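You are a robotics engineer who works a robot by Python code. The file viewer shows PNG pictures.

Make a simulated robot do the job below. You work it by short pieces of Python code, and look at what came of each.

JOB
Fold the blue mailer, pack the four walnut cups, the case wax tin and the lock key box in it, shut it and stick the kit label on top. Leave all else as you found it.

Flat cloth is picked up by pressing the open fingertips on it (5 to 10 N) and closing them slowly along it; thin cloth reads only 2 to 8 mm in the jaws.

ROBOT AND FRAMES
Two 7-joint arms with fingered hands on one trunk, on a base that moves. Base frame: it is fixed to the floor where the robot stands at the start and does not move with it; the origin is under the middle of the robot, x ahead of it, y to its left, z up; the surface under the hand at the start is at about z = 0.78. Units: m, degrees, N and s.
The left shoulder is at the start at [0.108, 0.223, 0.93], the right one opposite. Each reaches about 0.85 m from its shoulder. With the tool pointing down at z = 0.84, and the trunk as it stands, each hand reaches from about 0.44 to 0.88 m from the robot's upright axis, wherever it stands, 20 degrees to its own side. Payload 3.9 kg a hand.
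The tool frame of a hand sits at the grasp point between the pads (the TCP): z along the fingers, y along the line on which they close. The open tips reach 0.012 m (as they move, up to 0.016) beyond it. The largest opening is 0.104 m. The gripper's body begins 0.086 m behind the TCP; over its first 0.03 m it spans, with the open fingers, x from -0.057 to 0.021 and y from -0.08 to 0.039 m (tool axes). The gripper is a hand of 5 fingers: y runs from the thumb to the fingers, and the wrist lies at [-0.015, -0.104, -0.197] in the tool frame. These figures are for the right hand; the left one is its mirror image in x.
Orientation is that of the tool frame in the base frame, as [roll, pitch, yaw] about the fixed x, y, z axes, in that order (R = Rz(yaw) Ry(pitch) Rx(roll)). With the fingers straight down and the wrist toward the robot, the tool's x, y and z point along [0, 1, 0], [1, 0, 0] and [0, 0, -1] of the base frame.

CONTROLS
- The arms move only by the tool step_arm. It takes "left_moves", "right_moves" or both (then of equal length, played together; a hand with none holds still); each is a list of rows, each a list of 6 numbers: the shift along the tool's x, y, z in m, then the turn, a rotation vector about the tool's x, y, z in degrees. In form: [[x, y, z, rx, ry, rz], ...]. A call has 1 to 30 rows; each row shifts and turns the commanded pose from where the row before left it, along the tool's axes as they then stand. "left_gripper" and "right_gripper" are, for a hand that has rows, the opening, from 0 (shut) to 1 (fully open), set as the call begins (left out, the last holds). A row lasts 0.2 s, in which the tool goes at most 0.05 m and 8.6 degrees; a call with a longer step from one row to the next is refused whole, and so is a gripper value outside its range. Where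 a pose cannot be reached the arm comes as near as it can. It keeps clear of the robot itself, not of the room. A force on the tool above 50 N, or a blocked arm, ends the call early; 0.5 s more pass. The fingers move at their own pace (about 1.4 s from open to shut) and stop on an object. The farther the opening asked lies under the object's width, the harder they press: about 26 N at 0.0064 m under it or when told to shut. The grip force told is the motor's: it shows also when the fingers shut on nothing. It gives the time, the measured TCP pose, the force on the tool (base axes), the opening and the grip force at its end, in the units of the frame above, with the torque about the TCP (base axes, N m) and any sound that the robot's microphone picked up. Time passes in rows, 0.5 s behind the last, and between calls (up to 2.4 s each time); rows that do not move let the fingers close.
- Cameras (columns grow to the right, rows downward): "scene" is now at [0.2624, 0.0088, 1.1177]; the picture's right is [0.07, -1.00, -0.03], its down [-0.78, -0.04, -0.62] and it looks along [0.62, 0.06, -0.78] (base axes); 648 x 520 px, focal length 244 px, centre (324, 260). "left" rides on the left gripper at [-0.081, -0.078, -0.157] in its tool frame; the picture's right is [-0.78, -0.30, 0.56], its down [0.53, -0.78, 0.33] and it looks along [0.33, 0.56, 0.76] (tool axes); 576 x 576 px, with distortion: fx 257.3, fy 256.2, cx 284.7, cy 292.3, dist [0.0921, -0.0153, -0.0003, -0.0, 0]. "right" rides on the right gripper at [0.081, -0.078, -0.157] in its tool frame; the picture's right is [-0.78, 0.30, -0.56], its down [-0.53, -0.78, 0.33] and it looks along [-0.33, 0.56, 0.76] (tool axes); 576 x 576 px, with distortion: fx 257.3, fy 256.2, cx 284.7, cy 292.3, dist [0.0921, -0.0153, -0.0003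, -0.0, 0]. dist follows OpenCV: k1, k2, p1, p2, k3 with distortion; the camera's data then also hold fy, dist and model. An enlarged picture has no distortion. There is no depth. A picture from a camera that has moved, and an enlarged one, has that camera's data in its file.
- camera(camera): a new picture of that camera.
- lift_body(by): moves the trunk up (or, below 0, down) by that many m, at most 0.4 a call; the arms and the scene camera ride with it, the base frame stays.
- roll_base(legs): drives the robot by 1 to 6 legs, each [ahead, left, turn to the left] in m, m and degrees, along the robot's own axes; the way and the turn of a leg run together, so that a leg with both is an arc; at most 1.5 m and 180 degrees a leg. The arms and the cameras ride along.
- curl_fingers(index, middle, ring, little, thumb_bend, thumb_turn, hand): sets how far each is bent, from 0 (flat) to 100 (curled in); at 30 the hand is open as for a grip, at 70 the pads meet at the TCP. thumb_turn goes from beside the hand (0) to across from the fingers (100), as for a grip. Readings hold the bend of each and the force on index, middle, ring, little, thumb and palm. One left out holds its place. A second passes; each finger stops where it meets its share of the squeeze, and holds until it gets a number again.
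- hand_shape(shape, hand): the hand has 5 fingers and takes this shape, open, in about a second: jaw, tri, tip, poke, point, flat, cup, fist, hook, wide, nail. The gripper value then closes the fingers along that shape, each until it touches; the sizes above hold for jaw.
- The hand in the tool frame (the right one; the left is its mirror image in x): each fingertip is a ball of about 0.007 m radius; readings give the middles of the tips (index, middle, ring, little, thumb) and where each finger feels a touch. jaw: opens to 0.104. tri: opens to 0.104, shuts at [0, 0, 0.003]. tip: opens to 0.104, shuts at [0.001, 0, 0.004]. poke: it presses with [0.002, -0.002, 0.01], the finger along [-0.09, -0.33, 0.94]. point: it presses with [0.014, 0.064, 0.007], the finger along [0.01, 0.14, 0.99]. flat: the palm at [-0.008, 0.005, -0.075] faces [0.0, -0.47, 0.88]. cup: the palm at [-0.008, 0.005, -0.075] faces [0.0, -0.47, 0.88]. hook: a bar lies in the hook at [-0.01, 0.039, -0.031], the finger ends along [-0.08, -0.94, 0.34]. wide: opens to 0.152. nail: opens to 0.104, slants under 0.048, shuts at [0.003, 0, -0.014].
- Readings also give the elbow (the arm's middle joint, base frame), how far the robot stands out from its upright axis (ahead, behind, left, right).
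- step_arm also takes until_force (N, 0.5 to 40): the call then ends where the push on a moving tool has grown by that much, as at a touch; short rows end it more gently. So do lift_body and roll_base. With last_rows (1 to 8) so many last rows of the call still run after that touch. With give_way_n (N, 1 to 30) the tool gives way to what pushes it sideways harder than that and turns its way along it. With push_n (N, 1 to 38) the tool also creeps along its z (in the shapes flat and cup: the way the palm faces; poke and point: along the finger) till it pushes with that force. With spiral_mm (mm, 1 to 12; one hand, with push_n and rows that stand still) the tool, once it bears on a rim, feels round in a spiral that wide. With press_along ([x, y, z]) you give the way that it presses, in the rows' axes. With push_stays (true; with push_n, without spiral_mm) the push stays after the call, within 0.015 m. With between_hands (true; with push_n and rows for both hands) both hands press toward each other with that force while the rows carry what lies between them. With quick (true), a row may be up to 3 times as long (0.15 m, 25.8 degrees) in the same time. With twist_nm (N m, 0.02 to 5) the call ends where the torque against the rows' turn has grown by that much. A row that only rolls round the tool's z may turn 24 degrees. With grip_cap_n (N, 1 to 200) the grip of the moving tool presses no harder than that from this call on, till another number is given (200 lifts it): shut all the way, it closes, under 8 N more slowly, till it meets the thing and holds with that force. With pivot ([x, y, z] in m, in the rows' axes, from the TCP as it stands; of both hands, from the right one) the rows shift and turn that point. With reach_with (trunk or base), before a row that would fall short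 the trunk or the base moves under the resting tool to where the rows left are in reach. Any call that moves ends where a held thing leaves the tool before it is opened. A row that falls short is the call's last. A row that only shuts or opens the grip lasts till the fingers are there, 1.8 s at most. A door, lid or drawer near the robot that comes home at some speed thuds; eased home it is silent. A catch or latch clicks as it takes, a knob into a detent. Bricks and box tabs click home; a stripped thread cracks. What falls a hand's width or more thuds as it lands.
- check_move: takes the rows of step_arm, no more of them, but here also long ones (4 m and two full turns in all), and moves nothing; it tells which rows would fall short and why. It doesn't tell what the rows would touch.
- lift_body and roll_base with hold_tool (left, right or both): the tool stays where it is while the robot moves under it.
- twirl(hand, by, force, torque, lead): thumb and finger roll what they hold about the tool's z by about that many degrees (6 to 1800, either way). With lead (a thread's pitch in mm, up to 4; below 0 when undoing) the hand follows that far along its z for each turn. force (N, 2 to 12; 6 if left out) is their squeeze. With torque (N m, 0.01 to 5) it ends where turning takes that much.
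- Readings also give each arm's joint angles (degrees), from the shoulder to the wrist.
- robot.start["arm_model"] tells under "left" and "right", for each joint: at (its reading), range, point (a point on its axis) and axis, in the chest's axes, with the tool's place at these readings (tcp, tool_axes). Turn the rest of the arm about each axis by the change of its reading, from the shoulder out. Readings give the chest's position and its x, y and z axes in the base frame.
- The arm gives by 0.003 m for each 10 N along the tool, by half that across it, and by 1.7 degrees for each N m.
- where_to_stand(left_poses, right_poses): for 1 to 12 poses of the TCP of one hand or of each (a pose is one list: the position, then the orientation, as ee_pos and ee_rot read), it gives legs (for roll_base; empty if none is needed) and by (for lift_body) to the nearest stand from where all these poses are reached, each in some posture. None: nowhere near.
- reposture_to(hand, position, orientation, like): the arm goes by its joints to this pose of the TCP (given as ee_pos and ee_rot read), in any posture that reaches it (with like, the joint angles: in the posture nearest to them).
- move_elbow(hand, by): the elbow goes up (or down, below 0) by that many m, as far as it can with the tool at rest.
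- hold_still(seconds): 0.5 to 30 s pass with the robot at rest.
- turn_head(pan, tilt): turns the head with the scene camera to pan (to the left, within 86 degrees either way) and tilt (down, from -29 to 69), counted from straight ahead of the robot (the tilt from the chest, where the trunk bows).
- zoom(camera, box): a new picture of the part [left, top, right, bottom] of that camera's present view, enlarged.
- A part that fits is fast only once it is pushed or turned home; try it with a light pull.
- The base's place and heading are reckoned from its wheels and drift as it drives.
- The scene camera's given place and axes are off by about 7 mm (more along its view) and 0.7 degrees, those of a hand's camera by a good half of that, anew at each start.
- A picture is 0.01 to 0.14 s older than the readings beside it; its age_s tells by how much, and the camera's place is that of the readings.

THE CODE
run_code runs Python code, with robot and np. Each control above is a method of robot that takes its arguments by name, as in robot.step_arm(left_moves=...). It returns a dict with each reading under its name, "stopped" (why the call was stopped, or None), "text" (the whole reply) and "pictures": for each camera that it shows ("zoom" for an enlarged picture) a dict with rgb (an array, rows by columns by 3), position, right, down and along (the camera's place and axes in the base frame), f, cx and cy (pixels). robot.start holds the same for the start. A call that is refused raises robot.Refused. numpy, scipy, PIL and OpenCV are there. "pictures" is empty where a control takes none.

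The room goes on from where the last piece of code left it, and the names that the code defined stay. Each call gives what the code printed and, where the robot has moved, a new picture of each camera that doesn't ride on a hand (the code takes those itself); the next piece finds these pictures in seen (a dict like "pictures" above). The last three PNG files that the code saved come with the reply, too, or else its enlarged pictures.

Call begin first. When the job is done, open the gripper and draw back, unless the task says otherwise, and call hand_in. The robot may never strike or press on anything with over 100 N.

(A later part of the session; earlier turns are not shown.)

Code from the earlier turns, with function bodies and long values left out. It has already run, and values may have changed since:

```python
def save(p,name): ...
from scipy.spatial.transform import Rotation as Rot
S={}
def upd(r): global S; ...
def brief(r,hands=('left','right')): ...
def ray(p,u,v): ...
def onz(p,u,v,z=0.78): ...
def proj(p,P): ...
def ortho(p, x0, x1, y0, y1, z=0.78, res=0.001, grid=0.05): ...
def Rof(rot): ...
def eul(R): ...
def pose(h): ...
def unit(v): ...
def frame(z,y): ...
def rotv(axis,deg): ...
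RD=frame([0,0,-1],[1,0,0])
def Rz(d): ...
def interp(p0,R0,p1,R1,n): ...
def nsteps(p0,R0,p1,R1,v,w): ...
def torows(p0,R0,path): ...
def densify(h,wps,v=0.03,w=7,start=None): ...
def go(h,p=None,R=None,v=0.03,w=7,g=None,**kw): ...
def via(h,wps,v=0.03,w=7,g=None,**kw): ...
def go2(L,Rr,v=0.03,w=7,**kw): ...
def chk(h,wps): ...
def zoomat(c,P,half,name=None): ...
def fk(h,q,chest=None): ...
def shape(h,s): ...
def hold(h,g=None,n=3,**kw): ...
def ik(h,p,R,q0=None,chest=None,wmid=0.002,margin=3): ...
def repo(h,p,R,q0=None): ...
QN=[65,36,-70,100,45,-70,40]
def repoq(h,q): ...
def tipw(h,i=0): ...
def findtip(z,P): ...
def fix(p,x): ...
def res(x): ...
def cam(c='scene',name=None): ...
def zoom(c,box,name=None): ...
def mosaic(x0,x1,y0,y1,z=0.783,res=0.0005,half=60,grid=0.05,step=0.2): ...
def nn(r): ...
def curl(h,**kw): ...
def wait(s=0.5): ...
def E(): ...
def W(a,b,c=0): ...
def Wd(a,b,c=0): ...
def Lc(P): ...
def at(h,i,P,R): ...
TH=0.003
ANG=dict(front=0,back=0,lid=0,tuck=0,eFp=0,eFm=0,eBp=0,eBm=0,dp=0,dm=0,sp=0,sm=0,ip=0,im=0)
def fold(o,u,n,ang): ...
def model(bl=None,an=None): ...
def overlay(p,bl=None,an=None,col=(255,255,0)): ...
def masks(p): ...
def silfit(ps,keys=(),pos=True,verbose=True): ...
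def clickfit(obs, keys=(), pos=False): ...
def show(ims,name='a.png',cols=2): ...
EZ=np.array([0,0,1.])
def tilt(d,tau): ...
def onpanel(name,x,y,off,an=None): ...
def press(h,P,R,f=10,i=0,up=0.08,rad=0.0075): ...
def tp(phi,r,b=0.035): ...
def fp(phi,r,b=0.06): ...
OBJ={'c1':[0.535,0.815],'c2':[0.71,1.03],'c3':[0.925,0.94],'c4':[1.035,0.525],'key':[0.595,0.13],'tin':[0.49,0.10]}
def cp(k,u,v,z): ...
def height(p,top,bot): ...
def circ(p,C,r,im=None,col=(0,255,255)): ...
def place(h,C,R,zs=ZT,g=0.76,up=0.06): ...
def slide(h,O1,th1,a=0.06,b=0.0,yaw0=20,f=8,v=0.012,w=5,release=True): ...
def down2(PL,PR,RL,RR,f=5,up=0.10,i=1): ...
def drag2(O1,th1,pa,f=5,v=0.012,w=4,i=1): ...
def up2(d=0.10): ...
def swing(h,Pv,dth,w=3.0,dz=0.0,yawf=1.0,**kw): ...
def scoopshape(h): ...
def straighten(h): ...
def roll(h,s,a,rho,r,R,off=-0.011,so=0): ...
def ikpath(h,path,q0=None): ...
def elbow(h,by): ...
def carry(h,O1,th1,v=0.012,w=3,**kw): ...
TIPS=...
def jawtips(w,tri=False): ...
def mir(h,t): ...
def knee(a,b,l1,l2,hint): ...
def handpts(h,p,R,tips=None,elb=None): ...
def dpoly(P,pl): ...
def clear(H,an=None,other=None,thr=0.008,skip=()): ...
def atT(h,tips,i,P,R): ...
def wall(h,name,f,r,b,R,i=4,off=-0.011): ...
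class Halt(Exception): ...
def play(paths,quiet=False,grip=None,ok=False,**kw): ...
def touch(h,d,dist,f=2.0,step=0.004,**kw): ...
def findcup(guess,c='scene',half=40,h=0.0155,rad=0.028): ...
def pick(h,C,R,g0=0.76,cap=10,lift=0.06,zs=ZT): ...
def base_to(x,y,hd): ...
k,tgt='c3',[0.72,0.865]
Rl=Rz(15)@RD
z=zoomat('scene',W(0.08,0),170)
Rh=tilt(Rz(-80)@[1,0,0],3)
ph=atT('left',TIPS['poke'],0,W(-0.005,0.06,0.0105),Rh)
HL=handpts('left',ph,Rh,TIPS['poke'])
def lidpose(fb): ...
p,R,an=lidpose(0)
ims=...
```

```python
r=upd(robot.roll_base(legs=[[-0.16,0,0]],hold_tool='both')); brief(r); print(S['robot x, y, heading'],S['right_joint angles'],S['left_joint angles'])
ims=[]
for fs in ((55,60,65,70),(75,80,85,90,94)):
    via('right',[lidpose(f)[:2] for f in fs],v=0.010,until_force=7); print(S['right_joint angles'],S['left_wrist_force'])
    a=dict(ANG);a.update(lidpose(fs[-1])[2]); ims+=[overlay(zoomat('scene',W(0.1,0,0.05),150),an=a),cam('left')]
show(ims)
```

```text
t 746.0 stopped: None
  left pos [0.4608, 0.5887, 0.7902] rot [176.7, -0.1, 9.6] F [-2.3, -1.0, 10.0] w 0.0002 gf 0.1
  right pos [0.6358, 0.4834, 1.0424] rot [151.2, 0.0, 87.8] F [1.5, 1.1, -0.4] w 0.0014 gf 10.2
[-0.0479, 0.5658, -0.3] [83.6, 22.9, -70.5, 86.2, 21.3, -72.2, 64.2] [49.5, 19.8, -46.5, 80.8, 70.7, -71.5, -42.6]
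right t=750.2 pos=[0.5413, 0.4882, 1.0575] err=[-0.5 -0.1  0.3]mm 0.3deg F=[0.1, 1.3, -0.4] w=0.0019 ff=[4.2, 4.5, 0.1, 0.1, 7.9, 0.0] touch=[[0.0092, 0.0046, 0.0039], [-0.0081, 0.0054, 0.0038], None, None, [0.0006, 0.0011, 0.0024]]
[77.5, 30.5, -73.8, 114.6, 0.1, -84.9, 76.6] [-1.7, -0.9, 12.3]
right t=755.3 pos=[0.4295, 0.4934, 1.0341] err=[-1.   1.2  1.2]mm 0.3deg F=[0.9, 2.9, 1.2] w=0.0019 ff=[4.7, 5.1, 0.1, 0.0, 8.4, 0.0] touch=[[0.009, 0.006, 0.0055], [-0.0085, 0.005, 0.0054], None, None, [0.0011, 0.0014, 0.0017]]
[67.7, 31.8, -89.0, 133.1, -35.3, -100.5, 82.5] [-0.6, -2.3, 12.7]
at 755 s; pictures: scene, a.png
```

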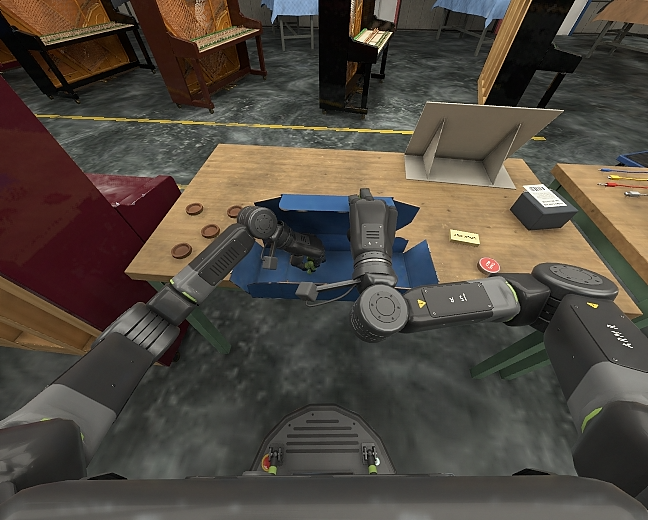

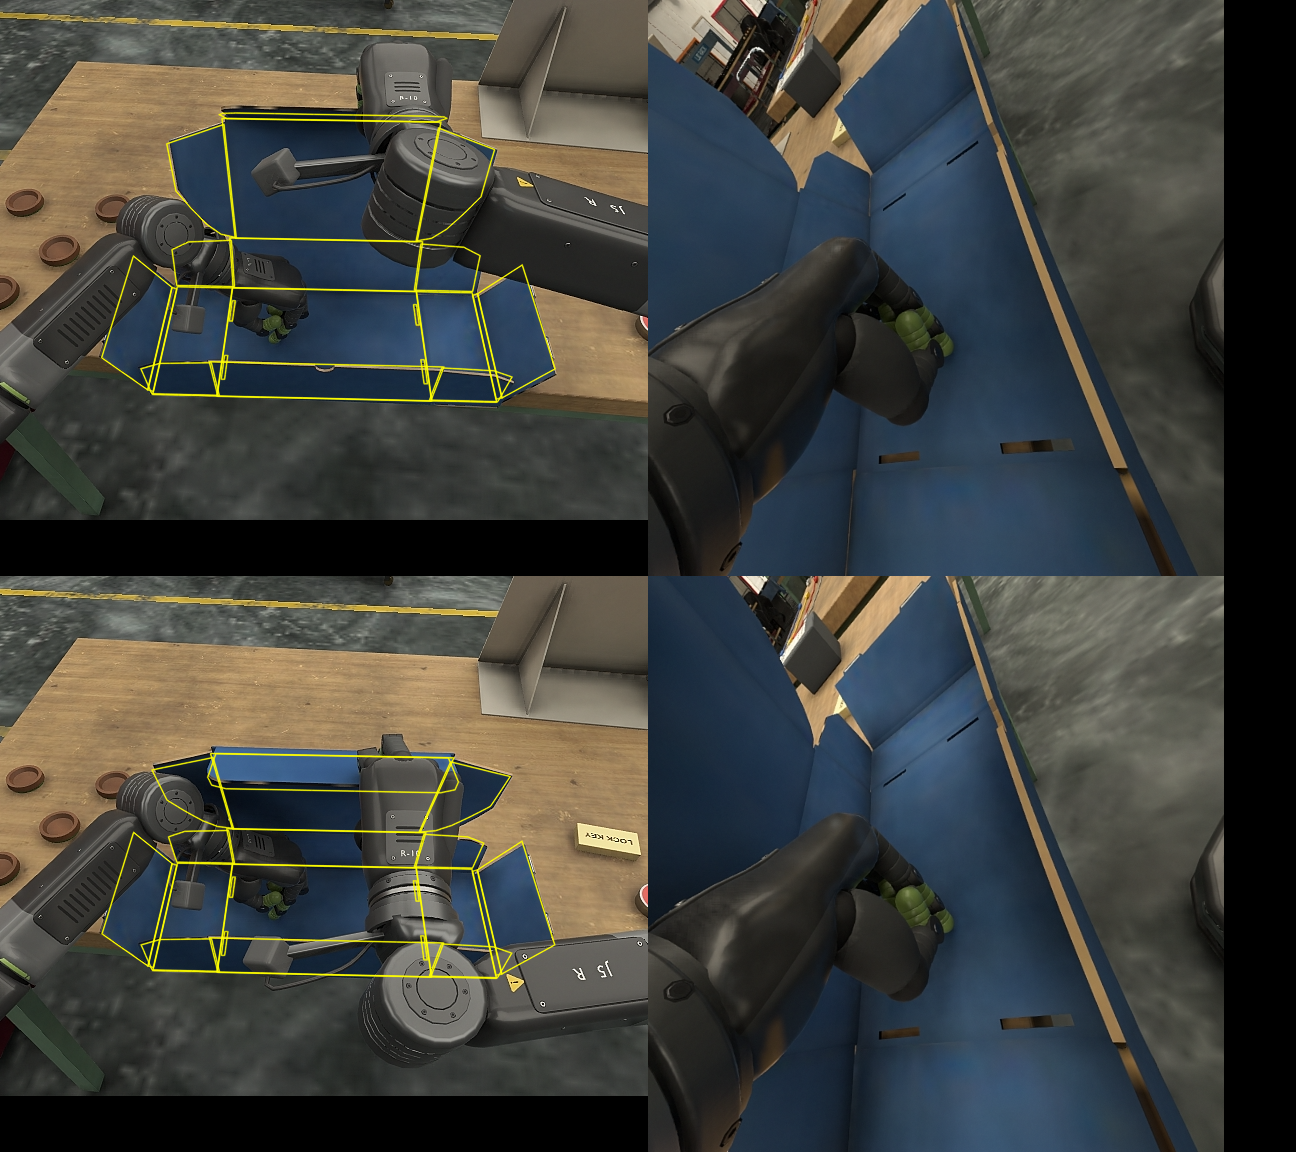

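```python
def lp2(fb,be):
    an={'back':fb,'lid':be,'tuck':60}; tau=np.interp(fb+be,[0,30,106],[-8,2,62])
    return onpanel('tuck',0.057,-0.04,-0.0015,an),tilt(Wd(1,0),tau)
via('right',[lp2(f,np.interp(f,[58,94],[2,14])) for f in (88,80,72,65,59)],v=0.012,until_force=7)
hold('right',0.45,6); p,R=pose('right')
via('right',[(p-R[:,2]*0.06,R),(p-R[:,2]*0.06+[-0.06,-0.25,0.0],R)],v=0.025,quiet=True)
ANG.update(back=57,lid=2)
go('left',pose('left')[0]+[0,0,0.10],quiet=True); go('left',[0.40,0.85,0.95],Rz(-60)@RD,quiet=True)
z=zoomat('scene',W(0.1,0,0.05),150); silfit([z],['back','lid','tuck'],pos=False); show([z,overlay(z)])
```

```text
right t=764.1 pos=[0.6378, 0.4817, 1.0461] err=[ 2.8 -3.4  0.2]mm 0.2deg F=[0.3, -1.4, 0.7] w=0.002 ff=[4.6, 4.3, 0.1, 0.0, 8.1, 0.1] touch=[[0.0089, 0.0051, 0.0044], [-0.009, 0.0047, 0.0042], None, None, [-0.0003, 0.0018, 0.0016]]
O [0.4571 0.5313 0.78  ] th 357.99 {'back': np.float64(64.4), 'lid': np.float64(-7.1), 'tuck': np.float64(57.9)}
at 775 s; pictures: scene, a.png
```

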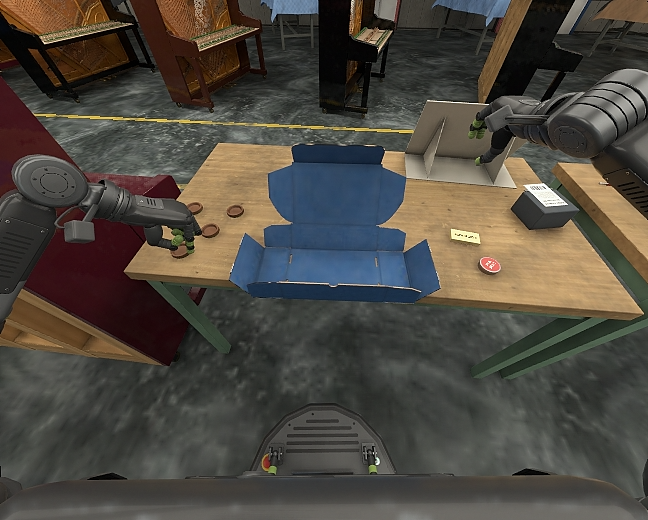

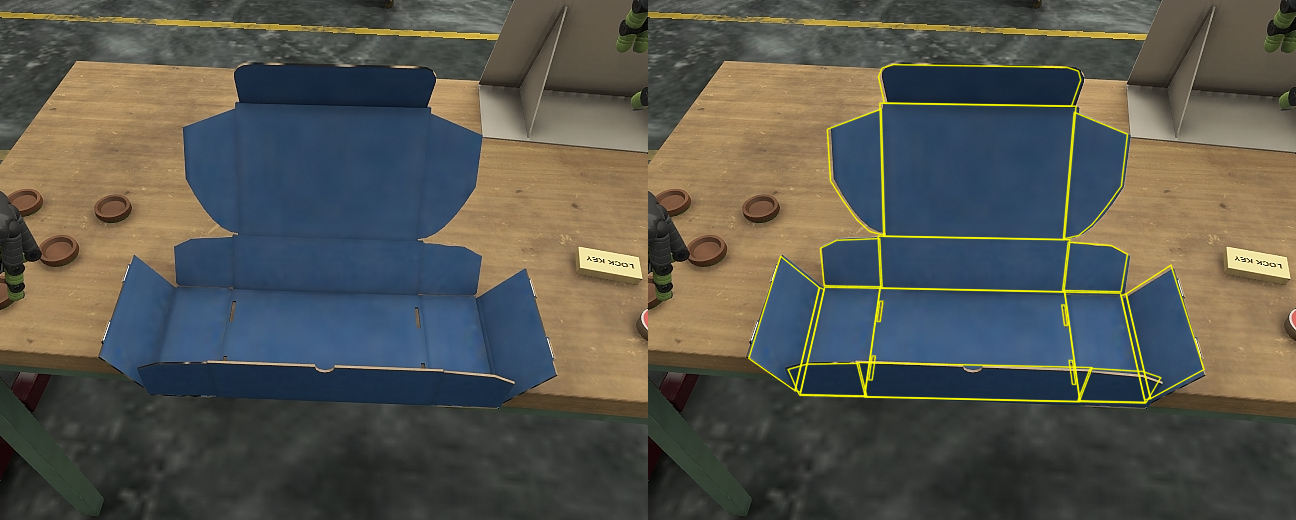

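```python
ANG.update(back=58,lid=0)
go2(([0.38,0.88,0.98],Rz(-60)@RD),([0.42,0.15,1.02],tilt([1,0.5,0],20)),quiet=True)
shape('left','flat'); shape('right','flat')
base_to(0.13,0.50,0)
z=zoomat('scene',W(0.1,0,0.05),190); silfit([z],['back','im','ip']); show([overlay(z)])
def fhand(f,m):
    f=unit(f); m=np.array(m,float); m=unit(m-f*(m@f)); return frame(0.73*f+0.68*m,0.68*f-0.73*m)
Rh=tilt(Wd(0,-1),-18); ph=atT('left',TIPS['flat'],1,W(-0.015,0.197,0.0105),Rh); HL=handpts('left',ph,Rh,TIPS['flat']); ikpath('left',[(ph,Rh)],QN)
def pushlid(fb,be,s=0.085,b=-0.085,inc=14,sw=12):
    an={'back':fb,'lid':be}; a=dict(ANG); a.update(an); o,u,v,n=model(None,a)[1]['lid']
    f=np.cos(np.radians(inc))*(np.cos(np.radians(sw))*v-np.sin(np.radians(sw))*u)+np.sin(np.radians(inc))*n
    R=fhand(f,n); return atT('right',TIPS['flat'],1,o+u*s+v*b-n*0.0105,R),R,an
st=[(48,0),(58,0),(90,10),(120,10),(143,10)]
for fb,be in st:
    p,R,an=pushlid(fb,be); print(fb,clear(handpts('right',p,R,TIPS['flat']),an,HL),clear(HL,an,skip=('f1d',)))
ikpath('right',[pushlid(*s)[:2] for s in st],QN); print(S['right_joint angles'],S['left_joint angles'])
```

```text
base [0.1269, 0.5009, -0.2] None
O [0.4546 0.5301 0.78  ] th 356.73 {'back': np.float64(57.6), 'im': np.float64(56.8), 'ip': np.float64(58.8)}
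[0.446 0.835 0.805] [ 49.  79. -63. 117.  92. -68. -60.] 0.0 0.0 elbow [0.22 1.04 1.09]
48 {'f2d/lid': -1, 'f0d/lid': -1, 'thd/lid': -1, 'f3d/lid': 0, 'f1d/lid': -1, 'th0/dm': -13, 'palm/dm': 6, 'f2d/dm': 8, 'thd/dm': -10, 'f3d/dm': -2, 'th1/dm': -12, 'hands': (343, 'f1d', 'f3p')} {'f2d/sp': 6, 'f0d/sp': 7, 'f2d/kp': 8, 'thd/ip': -10, 'f3d/ip': 4, 'th1/ip': -12}
58 {'f2d/lid': -1, 'f0d/lid': -1, 'thd/lid': -1, 'f3d/lid': 0, 'f1d/lid': 0, 'th0/dm': -13, 'palm/dm': 6, 'f2d/dm': 8, 'thd/dm': -10, 'f3d/dm': -2, 'th1/dm': -12, 'hands': (336, 'f1d', 'f3p')} {'f2d/sp': 6, 'f0d/sp': 7, 'f2d/kp': 8, 'thd/ip': -10, 'f3d/ip': 4, 'th1/ip': -12}
90 {'f2d/lid': -1, 'f0d/lid': -1, 'thd/lid': -1, 'f3d/lid': 0, 'f1d/lid': -1, 'th0/dm': -13, 'palm/dm': 6, 'f2d/dm': 8, 'thd/dm': -10, 'f3d/dm': -2, 'th1/dm': -12, 'hands': (309, 'f1d', 'f2p')} {'f2d/sp': 6, 'f0d/sp': 7, 'f2d/kp': 8, 'thd/ip': -10, 'f3d/ip': 4, 'th1/ip': -12}
120 {'f2d/lid': -1, 'f0d/lid': -1, 'thd/lid': -1, 'f3d/lid': 0, 'f1d/lid': -1, 'th0/dm': -13, 'palm/dm': 6, 'f2d/dm': 8, 'thd/dm': -10, 'f3d/dm': -2, 'th1/dm': -12, 'hands': (292, 'f1d', 'f0p')} {'f2d/sp': 6, 'f0d/sp': 7, 'f2d/kp': 8, 'thd/ip': -10, 'f3d/ip': 4, 'th1/ip': -12}
143 {'f2d/lid': -1, 'f0d/lid': -1, 'thd/lid': -1, 'f3d/lid': 0, 'f1d/lid': 0, 'th0/dm': -13, 'palm/dm': 6, 'f2d/dm': 8, 'thd/dm': -10, 'f3d/dm': -2, 'th1/dm': -12, 'hands': (281, 'f1d', 'f1d')} {'f3d/eBp': 7, 'f2d/sp': 6, 'f0d/sp': 7, 'f2d/kp': 8, 'thd/ip': -10, 'f3d/ip': 4, 'th1/ip': -12}
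[0.612 0.361 0.966] [  53.   23.  -33.   44.  133. -106.   40.] 0.0 0.0 elbow [0.4  0.15 0.95]
[0.579 0.363 0.977] [  49.   29.  -33.   60.  134. -100.   37.] 0.0 0.0 elbow [0.37 0.12 0.94]
[0.451 0.371 0.959] [ 30.  46. -26. 103. 125. -81.  13.] 0.0 0.0 elbow [0.28 0.04 0.94]
[0.374 0.375 0.894] [  5.  53. -15. 125. 113. -66. -13.] 0.0 0.0 elbow [0.18 0.01 0.94]
[0.343 0.377 0.823] [-16.  53. -10. 130. 104. -53. -42.] 0.0 0.0 elbow [0.11 0.01 0.94]
[69.2, 94.2, -61.1, 106.9, 110.8, -38.4, -21.5] [43.0, 63.3, -16.4, 107.0, 95.4, -87.8, -28.7]
at 781 s; pictures: scene, a.png
```

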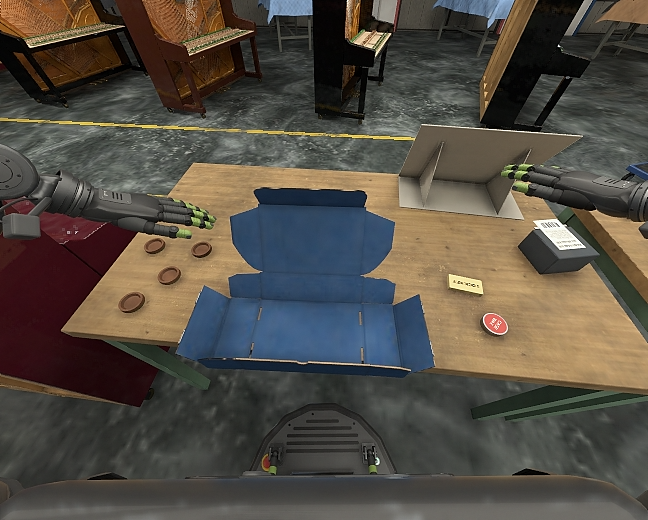

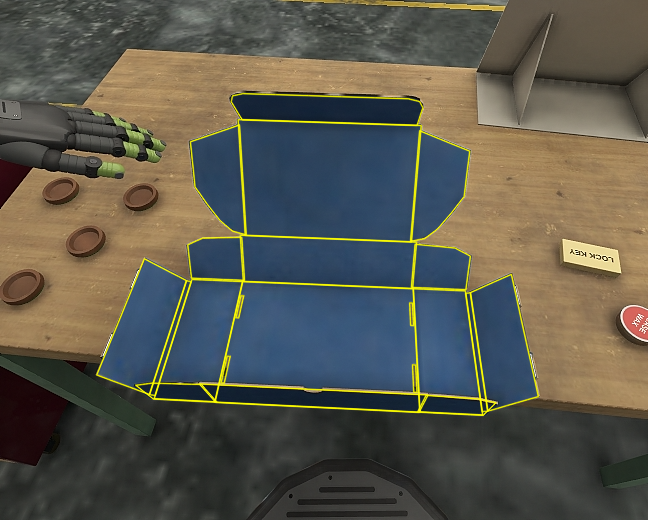

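```python
Rh=tilt(Wd(0,-1),-32); ph=atT('left',TIPS['flat'],1,W(-0.015,0.193,0.0105),Rh); HL=handpts('left',ph,Rh,TIPS['flat']); ikpath('left',[(ph,Rh)],QN)
for inc,sw,b in ((24,0,-0.105),(24,-12,-0.105)):
    for fb,be in st:
        p,R,an=pushlid(fb,be,inc=inc,sw=sw,b=b); print(fb,clear(handpts('right',p,R,TIPS['flat']),an,HL,skip=('f1d','f0d','f2d')),clear(HL,an,skip=('f1d',)) if fb==143 else '')
    ikpath('right',[pushlid(*s,inc=inc,sw=sw,b=b)[:2] for s in st],QN)
```

```text
[0.446 0.824 0.83 ] [ 69.  74. -80. 125.  80. -79. -42.] 0.0 0.0 elbow [0.26 1.03 1.1 ]
48 {'thd/dm': 4, 'f3d/dm': 4, 'th1/dm': 2, 'hands': (342, 'f2d', 'f3p')} 
58 {'thd/dm': 4, 'f3d/dm': 4, 'th1/dm': 2, 'hands': (335, 'f1d', 'f3p')} 
90 {'thd/dm': 4, 'f3d/dm': 4, 'th1/dm': 2, 'hands': (309, 'f1d', 'f3p')} 
120 {'thd/dm': 4, 'f3d/dm': 4, 'th1/dm': 2, 'hands': (294, 'f1d', 'f0p')} 
143 {'thd/dm': 4, 'f3d/dm': 4, 'th1/dm': 2, 'hands': (284, 'f1d', 'f0p')} {'f3d/eBp': 3, 'f0p/dp': 1, 'f0d/dp': 8, 'f2d/sp': 8}
[0.61  0.326 0.944] [  57.   24.  -56.   29.  161. -112.   23.] 5.0 1.8 elbow [0.41 0.16 0.96]
[0.581 0.328 0.955] [  52.   25.  -40.   40.  147. -112.   21.] 0.1 0.0 elbow [0.39 0.15 0.95]
[0.466 0.334 0.946] [ 39.  43. -36.  85. 138. -96.  -5.] 0.0 0.0 elbow [0.31 0.06 0.94]
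[0.394 0.338 0.892] [ 23.  55. -30. 108. 127. -81. -28.] 0.0 0.0 elbow [0.24 0.01 0.96]
[0.362 0.34  0.829] [  4.  58. -22. 120. 114. -68. -48.] 0.0 0.0 elbow [ 0.18 -0.    0.96]
48 {'f3d/lid': 6, 'thd/dm': 4, 'f3d/dm': 4, 'th1/dm': 2, 'wrist/table': -30, 'hands': (338, 'f2d', 'f3p')} 
58 {'f3d/lid': 6, 'thd/dm': 4, 'f3d/dm': 4, 'th1/dm': 2, 'wrist/table': -6, 'hands': (331, 'f2d', 'f3p')} 
90 {'f3d/lid': 6, 'thd/dm': 4, 'f3d/dm': 4, 'th1/dm': 2, 'hands': (309, 'f2d', 'f3p')} 
120 {'f3d/lid': 6, 'thd/dm': 4, 'f3d/dm': 4, 'th1/dm': 2, 'hands': (294, 'f1d', 'f0p')} 
143 {'f3d/lid': 6, 'thd/dm': 4, 'f3d/dm': 4, 'th1/dm': 2, 'hands': (284, 'f1d', 'f0p')} {'f3d/eBp': 3, 'f0p/dp': 1, 'f0d/dp': 8, 'f2d/sp': 8}
[0.597 0.326 0.93 ] [  47.   20.  -34.   31.  152. -112.   21.] 0.2 0.1 elbow [0.38 0.17 0.92]
[0.571 0.328 0.939] [  42.   20.  -22.   42.  141. -112.   19.] 0.0 0.0 elbow [0.36 0.17 0.91]
[0.47  0.334 0.927] [  37.   37.  -35.   75.  141. -102.  -15.] 0.0 0.0 elbow [0.31 0.09 0.92]
[0.406 0.337 0.877] [ 29.  49. -38.  97. 133. -88. -41.] 0.0 0.0 elbow [0.26 0.03 0.94]
[0.379 0.339 0.821] [ 18.  55. -34. 108. 122. -77. -60.] 0.0 0.0 elbow [0.22 0.01 0.95]
at 781 s; pictures: none, as the robot has not moved
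```

```python
base_to(0.16,0.47,0)
z=zoomat('scene',W(0.1,0,0.05),200); silfit([z],['back'])
PK=dict(inc=22,sw=6,b=-0.105,s=0.09)
ikpath('right',[pushlid(*s,**PK)[:2] for s in [(50,0),(58,0),(90,10),(143,10)]],QN)
p,R,an=pushlid(50,0,**PK); print(clear(handpts('right',p,R,TIPS['flat']),thr=0.015))
Rh=tilt(Wd(0,-1),-28)
repo('left',at('left',1,W(-0.015,0.195,0.13),Rh),Rh,[30,55,-30,120,70,-80,-30])
press('left',W(-0.015,0.195,TH),Rh,11,i=1,up=0.10); print(S['left_joint angles'])
repo('right',p+Wd(-0.03,-0.16,0.06),R,[50,35,-40,60,130,-100,20])
show([zoomat('scene',W(0,0.2,0.03),80),cam('right')])
```

```text
base [0.1596, 0.4649, -0.3] None
O [0.4544 0.5303 0.78  ] th 356.86 {'back': np.float64(57.4)}
[0.611 0.33  0.959] [  46.   22.  -30.   49.  137. -108.   36.] 0.0 0.0 elbow [0.41 0.13 0.92]
[0.586 0.332 0.969] [  44.   26.  -31.   60.  138. -104.   33.] 0.0 0.0 elbow [0.39 0.11 0.92]
[0.461 0.338 0.959] [ 32.  45. -31. 101. 131. -86.   7.] 0.0 0.0 elbow [0.32 0.02 0.94]
[0.349 0.345 0.833] [ -6.  62. -22. 133. 105. -53. -40.] 0.0 0.0 elbow [ 0.18 -0.05  0.98]
{}
ik [ 72.  88. -62. 129. 100. -89. -51.] 0.0 0.0
left [0.4452, 0.8287, 0.9435] [-152.2, 0.0, -3.0] [57.9, 87.6, -47.3, 129.9, 100.4, -90.4, -50.5] None
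left t=788.3 pos=[0.4428, 0.8324, 0.8208] err=[-1.2 -1.5 14.7]mm 0.5deg F=[0.8, 0.7, 2.8] w=0.0962 ff=[0.0, 2.2, 0.0, 0.0, 0.1, 0.1] touch=[None, [0.0113, 0.1091, -0.0148], None, None, None]
  NOTE: ["stopped in row 6 (left hand): the force on the tool changed by as much as was asked; the commanded pose now lies on the row's line, as far along as the tool got"]
press left [-0.017   0.1952  0.0081] [-0.7, 3.5, 9.2] [0.0, 9.9, 0.0, 0.0, 0.0, 0.0]
[43.1, 86.2, -58.5, 126.4, 84.5, -70.0, -54.6]
ik [  48.   47.  -42.   57.  161. -112.   37.] 0.0057 2.3
Traceback (most recent call last):
  File "code65", line 10, in <module>
    repo('right',p+Wd(-0.03,-0.16,0.06),R,[50,35,-40,60,130,-100,20])
    ~~~~^^^^^^^^^^^^^^^^^^^^^^^^^^^^^^^^^^^^^^^^^^^^^^^^^^^^^^^^^^^^^
  File "code10", line 5, in repo
    r=upd(robot.reposture_to(hand=h,position=[float(a) for a in p],orientation=[float(a) for a in eul(R)],like=[float(a) for a in q]))
          ~~~~~~~~~~~~~~~~~~^^^^^^^^^^^^^^^^^^^^^^^^^^^^^^^^^^^^^^^^^^^^^^^^^^^^^^^^^^^^^^^^^^^^^^^^^^^^^^^^^^^^^^^^^^^^^^^^^^^^^^^^^
Refused: it found no way there; nothing moved
at 790 s; pictures: scene, 664_zoom.png
```

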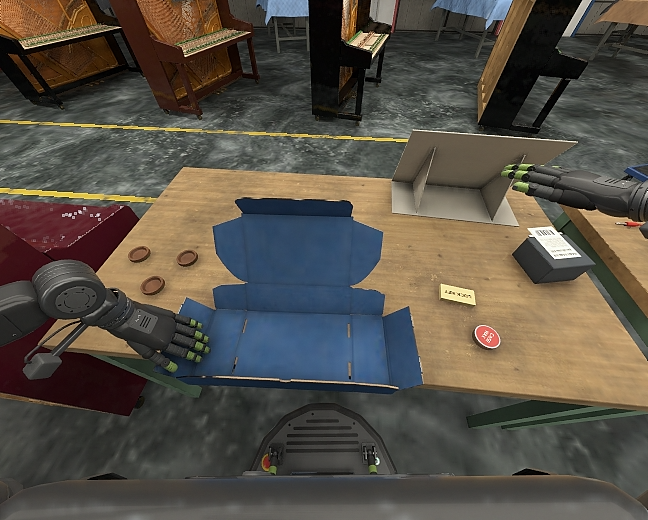

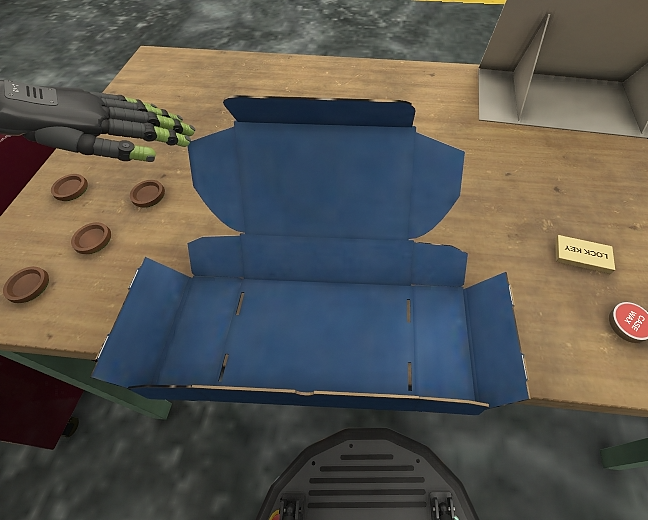

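```python
print(S['right_ee_pos'],S['right_joint angles'])
p1,R1,an=pushlid(50,0,**PK); T1=p1+R1@mir('right',TIPS['flat'][1]); print(T1)
R0=Rz(-35)@R1; p0=atT('right',TIPS['flat'],1,T1+[0.045,-0.15,0.03],R0)
def chkpath(h,wps,tips=None,thr=0.008,start=None,other=None,skip=(),an=None):
    best={}
    for p,R in densify(h,wps,0.01,5,start):
        for k,v in clear(handpts(h,p,R,tips),an,other,thr,skip).items():
            if k=='hands': v=v[0]
            best[k]=min(best.get(k,999),v)
    return best
ikpath('right',[(p0,R0)]+interp(p0,R0,p1,R1,4),[50,35,-40,60,130,-100,20])
print(chkpath('right',[(p1,R1)],TIPS['flat'],0.015,(p0,R0)))
print(chkpath('right',[(p0,R0)],TIPS['flat'],0.03))
```

```text
[0.628, 0.0493, 1.0214] [69.4, 94.3, -61.3, 107.0, 110.7, -38.5, -21.4]
[0.65127189 0.41439176 0.90418015]
[0.615 0.218 0.989] [ 22.  28.   7.  77. 127. -88.  48.] 0.0 0.0 elbow [0.3  0.09 0.87]
[0.614 0.246 0.982] [ 27.  28.  -1.  71. 130. -92.  46.] 0.0 0.0 elbow [0.32 0.09 0.88]
[0.613 0.274 0.974] [ 33.  28. -11.  65. 133. -97.  43.] 0.0 0.0 elbow [0.35 0.1  0.89]
[0.612 0.302 0.967] [  40.   26.  -20.   58.  135. -102.   40.] 0.0 0.0 elbow [0.38 0.11 0.91]
[0.611 0.33  0.959] [  47.   22.  -30.   48.  137. -108.   36.] 0.0 0.0 elbow [0.41 0.13 0.92]
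{}
{}
at 790 s; pictures: none, as the robot has not moved
```

```python
repo('right',p0,R0,[30,32,-5,77,127,-88,48])
go('right',p1,R1,v=0.012,w=4,until_force=5); print(S['right_joint angles'])
ims=[]
for ss in (((54,0),(58,0),(64,3),(70,5),(78,8),(86,10),(94,10)),((100,10),(106,10),(112,10),(118,10),(124,10))):
    via('right',[pushlid(*s,**PK)[:2] for s in ss],v=0.010,until_force=7); print(S['right_joint angles'],S['left_wrist_force'])
    a=dict(ANG);a.update(pushlid(*ss[-1])[2]); ims+=[overlay(zoomat('scene',W(0.0,0,0.05),190),an=a),overlay(cam('left'),an=a)]
show(ims)
```

```text
ik [ 22.  28.   7.  77. 127. -88.  48.] 0.0 0.0
Traceback (most recent call last):
  File "code67", line 2, in <module>
    repo('right',p0,R0,[30,32,-5,77,127,-88,48])
    ~~~~^^^^^^^^^^^^^^^^^^^^^^^^^^^^^^^^^^^^^^^^
  File "code10", line 5, in repo
    r=upd(robot.reposture_to(hand=h,position=[float(a) for a in p],orientation=[float(a) for a in eul(R)],like=[float(a) for a in q]))
          ~~~~~~~~~~~~~~~~~~^^^^^^^^^^^^^^^^^^^^^^^^^^^^^^^^^^^^^^^^^^^^^^^^^^^^^^^^^^^^^^^^^^^^^^^^^^^^^^^^^^^^^^^^^^^^^^^^^^^^^^^^^
Refused: it found no way there; nothing moved
at 790 s; pictures: scene
```

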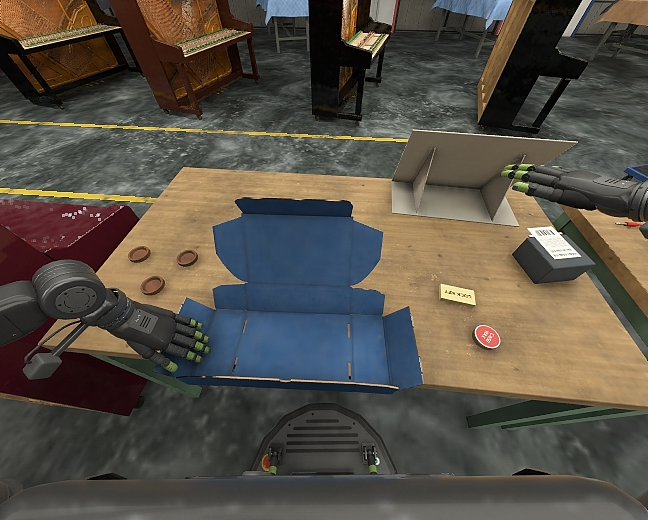

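```python
for p,R in ((p0,R0),(p1,R1)): print('wrist',p+R@[-0.015,-0.104,-0.197],'cam',p+R@[0.085,-0.083,-0.165])
elbow('right',-0.10)
chk('right',[(p0+[0,0,0.04],R0),(p1,R1)])
```

```text
wrist [0.5881715  0.01300258 0.9056262 ] cam [0.65107162 0.01808184 0.99212924]
wrist [0.70691215 0.14646197 0.8756262 ] cam [0.75552356 0.18670068 0.96212924]
elbow [0.1919, -0.0822, 1.1057] [151.6, 95.8, -136.4, 107.1, 103.6, -46.4, -17.8] None
every row is in reach
right fingertips at the last pose, as now bent (base frame): [[0.668, 0.406, 0.923], [0.654, 0.415, 0.904], [0.64, 0.404, 0.888], [0.627, 0.377, 0.872], [0.69, 0.362, 0.946]]
at 793 s; pictures: scene
```

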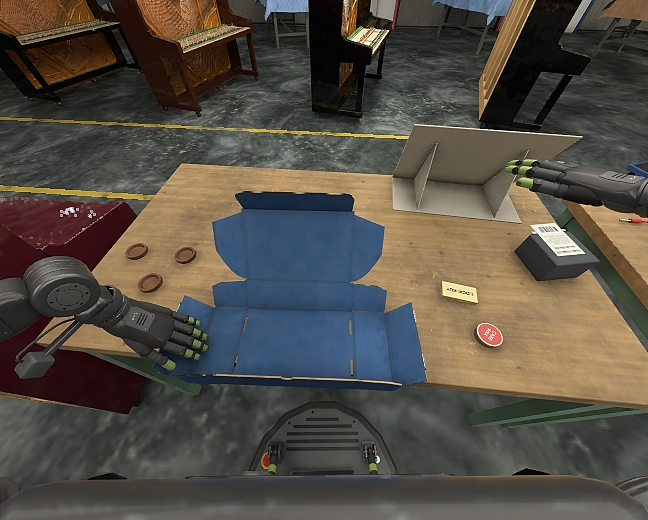

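```python
print(S['chest position'],S['left_wrist_force'],Lc(tipw('left',1)))
pa=p0+[0.02,-0.03,0.07]
Ra=Rot.from_rotvec(0.5*Rot.from_matrix(R0@pose('right')[1].T).as_rotvec()).as_matrix()@pose('right')[1]
for q0 in ([60,55,-50,90,110,-70,0],):
    try: repo('right',pa,Ra,q0); break
    except robot.Refused as e: print(e)
print(S['right_elbow'])
```

```text
[0.1518, 0.4658, 1.1341] [0.2, 0.8, 4.6] [-0.01557644  0.19694434  0.00810424]
ik [ 47.  58. -17.  87. 117. -79.  22.] 0.0 0.0
right [0.6352, 0.1887, 1.0595] [-174.5, -61.8, 103.6] [51.8, 64.2, -28.5, 87.9, 125.8, -72.0, 17.5] None
[0.3128, -0.0475, 1.0431]
at 798 s; pictures: scene
```

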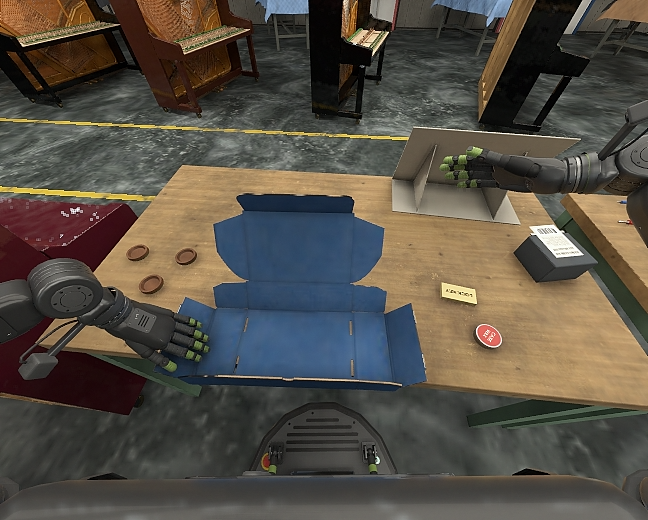

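```python
def repress(h,f):
    hold(h,None,8,push_n=f,push_stays=True,press_along=[float(a) for a in pose(h)[1].T@-EZ]); print(S[h+'_wrist_force'])
repress('left',11)
via('right',[(p0+[0,0,0.02],R0),(p1,R1)],v=0.012,w=4,until_force=5); print(S['right_joint angles'],S['right_elbow'])
ims=[]
for ss in (((54,0),(58,0),(64,3),(70,5),(78,8),(86,10),(94,10)),((100,10),(106,10),(112,10),(118,10),(124,10))):
    via('right',[pushlid(*s,**PK)[:2] for s in ss],v=0.010,until_force=7); print(S['right_joint angles'],S['left_wrist_force'])
    a=dict(ANG);a.update(pushlid(*ss[-1])[2]); ims+=[overlay(zoomat('scene',W(0.0,0,0.05),190),an=a),overlay(cam('left'),an=a)]
show(ims)
```

```text
[0.2, 0.4, 11.2]
right t=809.8 pos=[0.6118, 0.3289, 0.9584] err=[ 0.3 -1.2 -0.9]mm 0.4deg F=[-0.9, -0.7, -0.2] w=0.0 ff=[0.1, 0.0, 0.0, 0.1, 0.0, 0.1] touch=None
[45.8, 23.0, -28.9, 52.2, 137.7, -106.5, 38.0] [0.405, 0.121, 0.9186]
right t=816.9 pos=[0.4478, 0.3394, 0.954] err=[-1.5  0.4  0.4]mm 0.3deg F=[1.4, 0.6, 1.3] w=0.0 ff=[1.1, 0.1, 0.0, 0.1, 0.0, 0.1] touch=[[0.0126, 0.0931, -0.0185], None, None, None, None]
[24.8, 37.6, -17.1, 105.8, 122.8, -92.8, 11.8] [0.2, -1.4, 10.8]
right t=822.1 pos=[0.376, 0.3455, 0.8891] err=[ 0.9  2.4 -0.6]mm 0.5deg F=[-0.1, 0.5, 0.6] w=0.0 ff=[0.3, 0.0, 0.0, 0.0, 0.3, 0.0] touch=[[0.0133, 0.094, -0.0187], None, None, None, [0.0419, 0.0542, -0.04]]
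[3.6, 41.6, -7.5, 126.6, 107.8, -84.3, -12.8] [0.3, -0.8, 11.4]
at 822 s; pictures: scene, a.png
```

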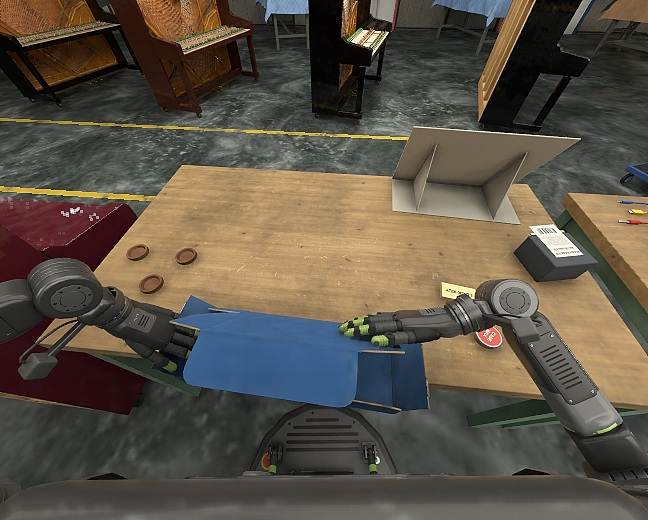

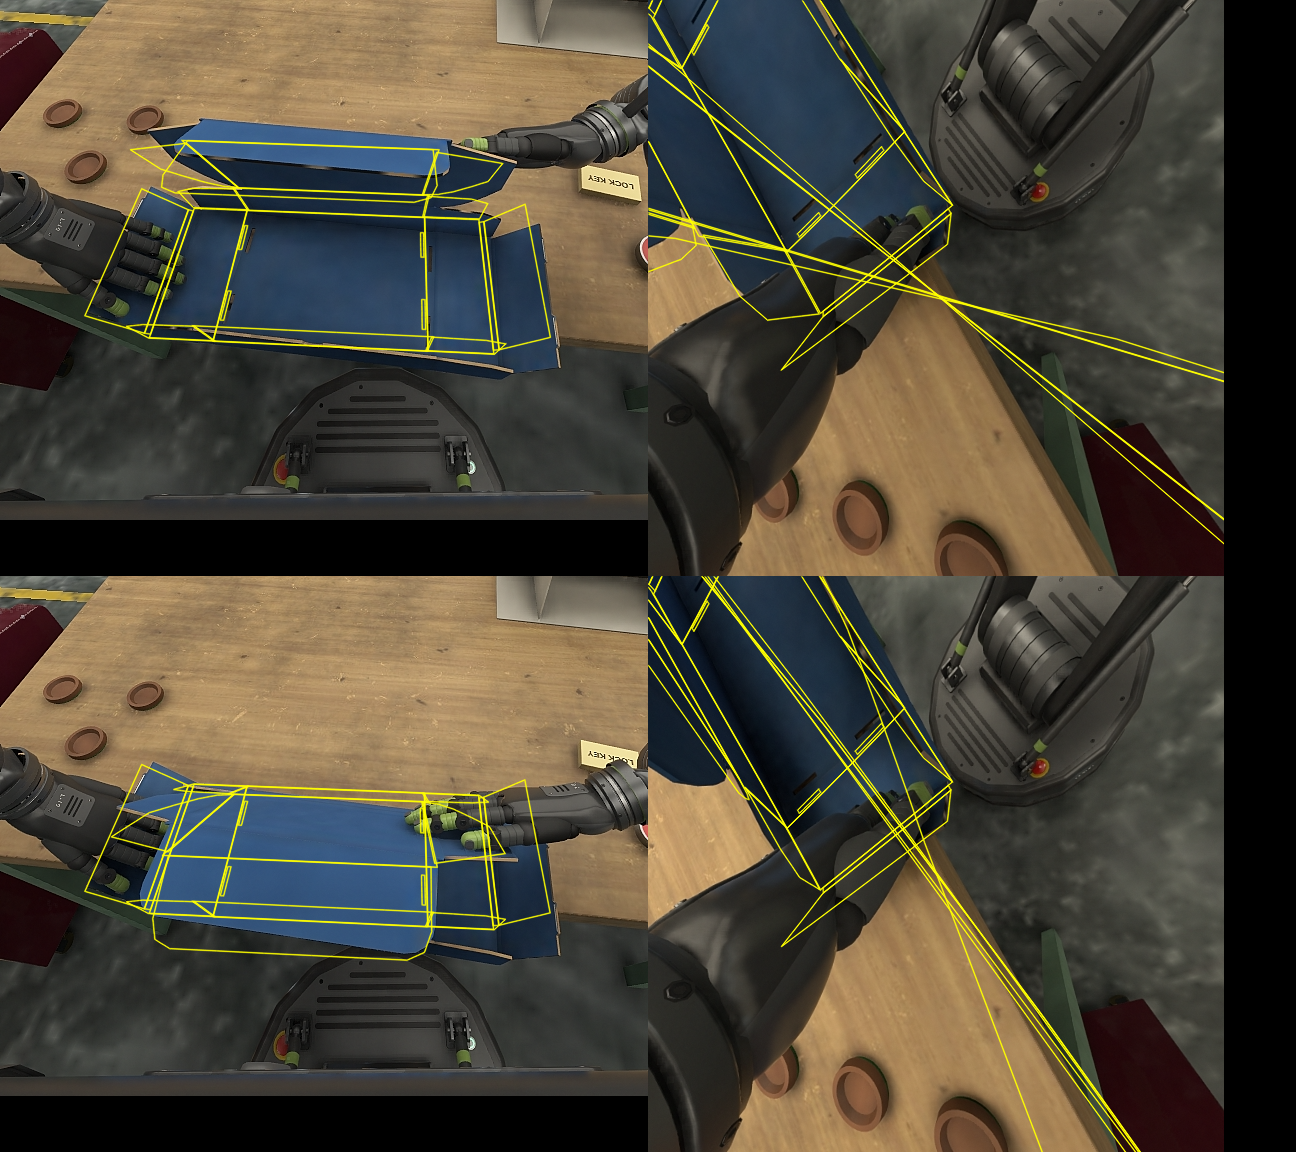

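```python
r=wait(0.5); print(r['right_finger forces'],r['right_wrist_force'],r['left_wrist_force'],r.get('right_touch'),r.get('left_touch'))
rc=cam('right'); lc=cam('left'); z=zoomat('scene',W(-0.03,0,0.05),170)
show([rc,lc,z])
```

```text
[0.3, 0.1, 0.0, 0.0, 0.5, 0.0] [0.7, 0.1, 0.8] [0.3, -0.5, 11.0] [[0.0134, 0.094, -0.0189], None, None, None, [0.042, 0.0522, -0.04]] [None, [0.01, 0.1085, -0.0149], None, None, None]
at 823 s; pictures: scene, a.png
```

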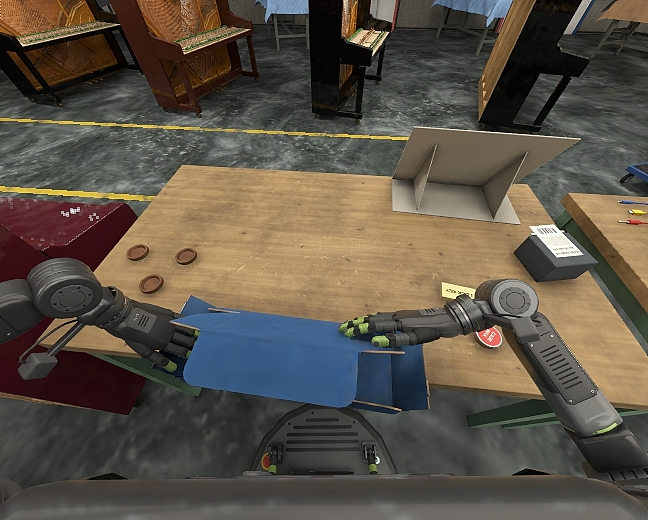

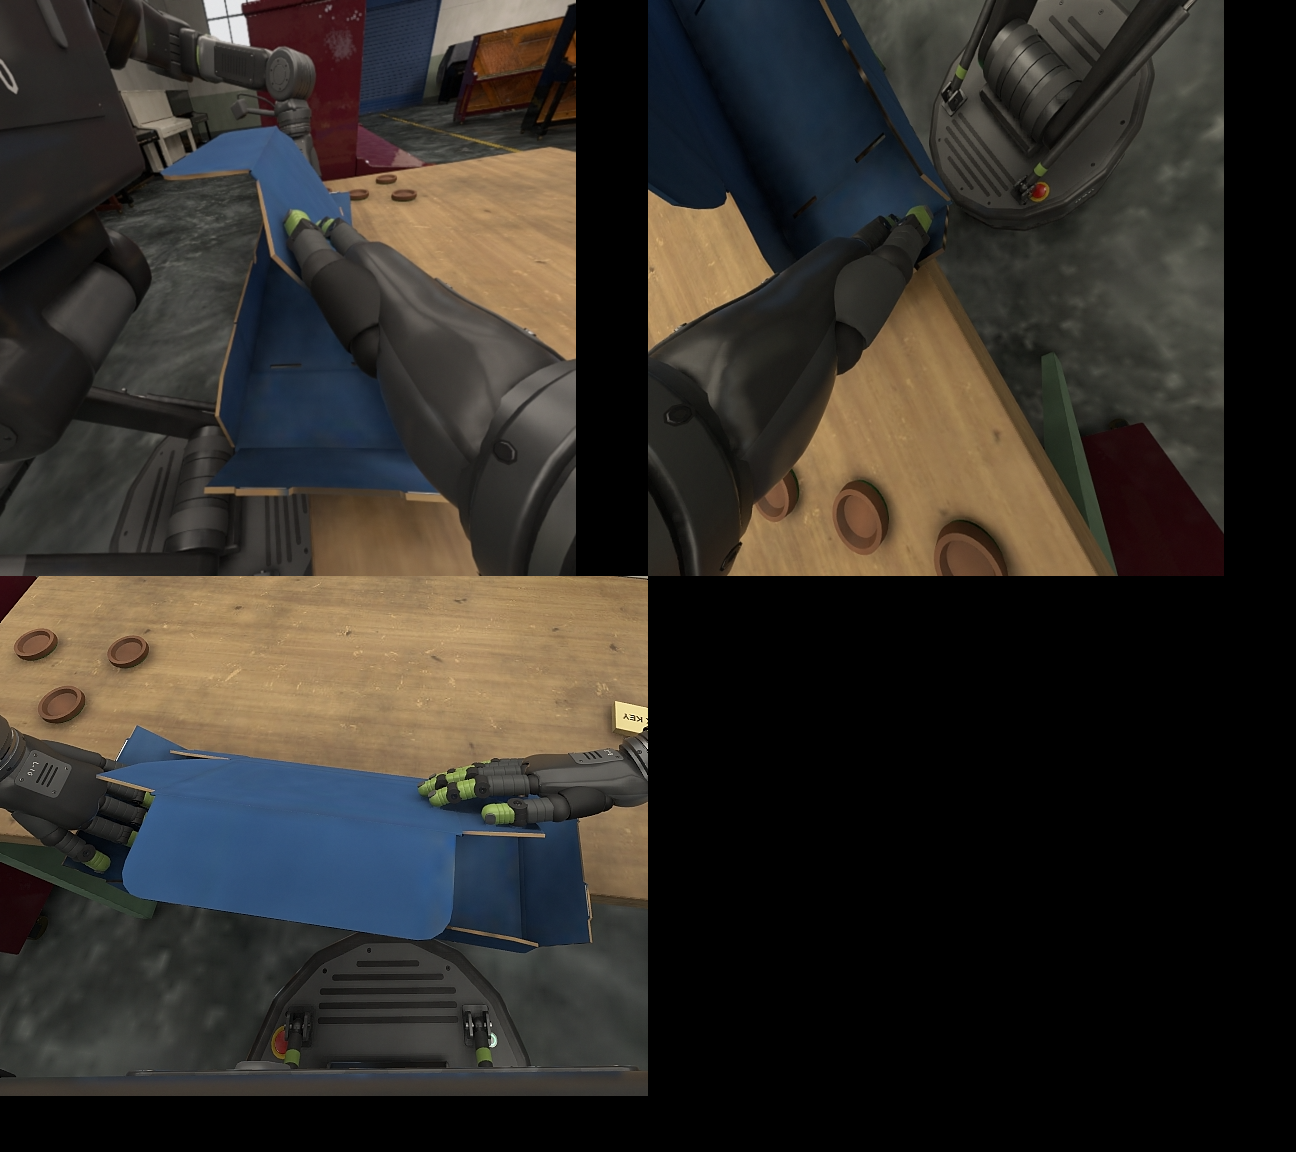

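```python
ANG.update(back=115,lid=8)
obs=[(z,'im',3,(592,366)),(z,'im',2,(578,244)),(z,'ip',2,(137,151)),(z,'eFm',2,(538,369)),(z,'eFm',1,(527,377)),(z,'dm',5,(545,259)),(z,'dp',5,(97,200)),(z,'lid',3,(457,259)),(z,'lid',2,(152,217)),(z,'eBp',2,(171,176)),
(rc,'lid',3,(252,173)),(rc,'dm',5,(271,256)),(rc,'eFm',2,(233,446)),(rc,'im',3,(206,490)),(rc,'tuck',5,(163,178))]
clickfit(obs,['back','lid','front','tuck','im','dm'],pos=True)
show([overlay(rc),overlay(lc),overlay(z)])
```

```text
O [0.4287 0.5205 0.78  ] th 351.59 {'back': 116.0, 'lid': 7.5, 'front': 103.5, 'tuck': 58.5, 'im': 55.9, 'dm': 0.8} res [  3.  11.  -2. -34.   2.   3.   0.  -7.  -1.   8.   4.   3.   3.   0.
  11.   2.   1.   1.   2.   2.  -0.  -0.   4.   3.  -3. -29.  -8.   3.
   3.  -1.]
at 823 s; pictures: a.png
```

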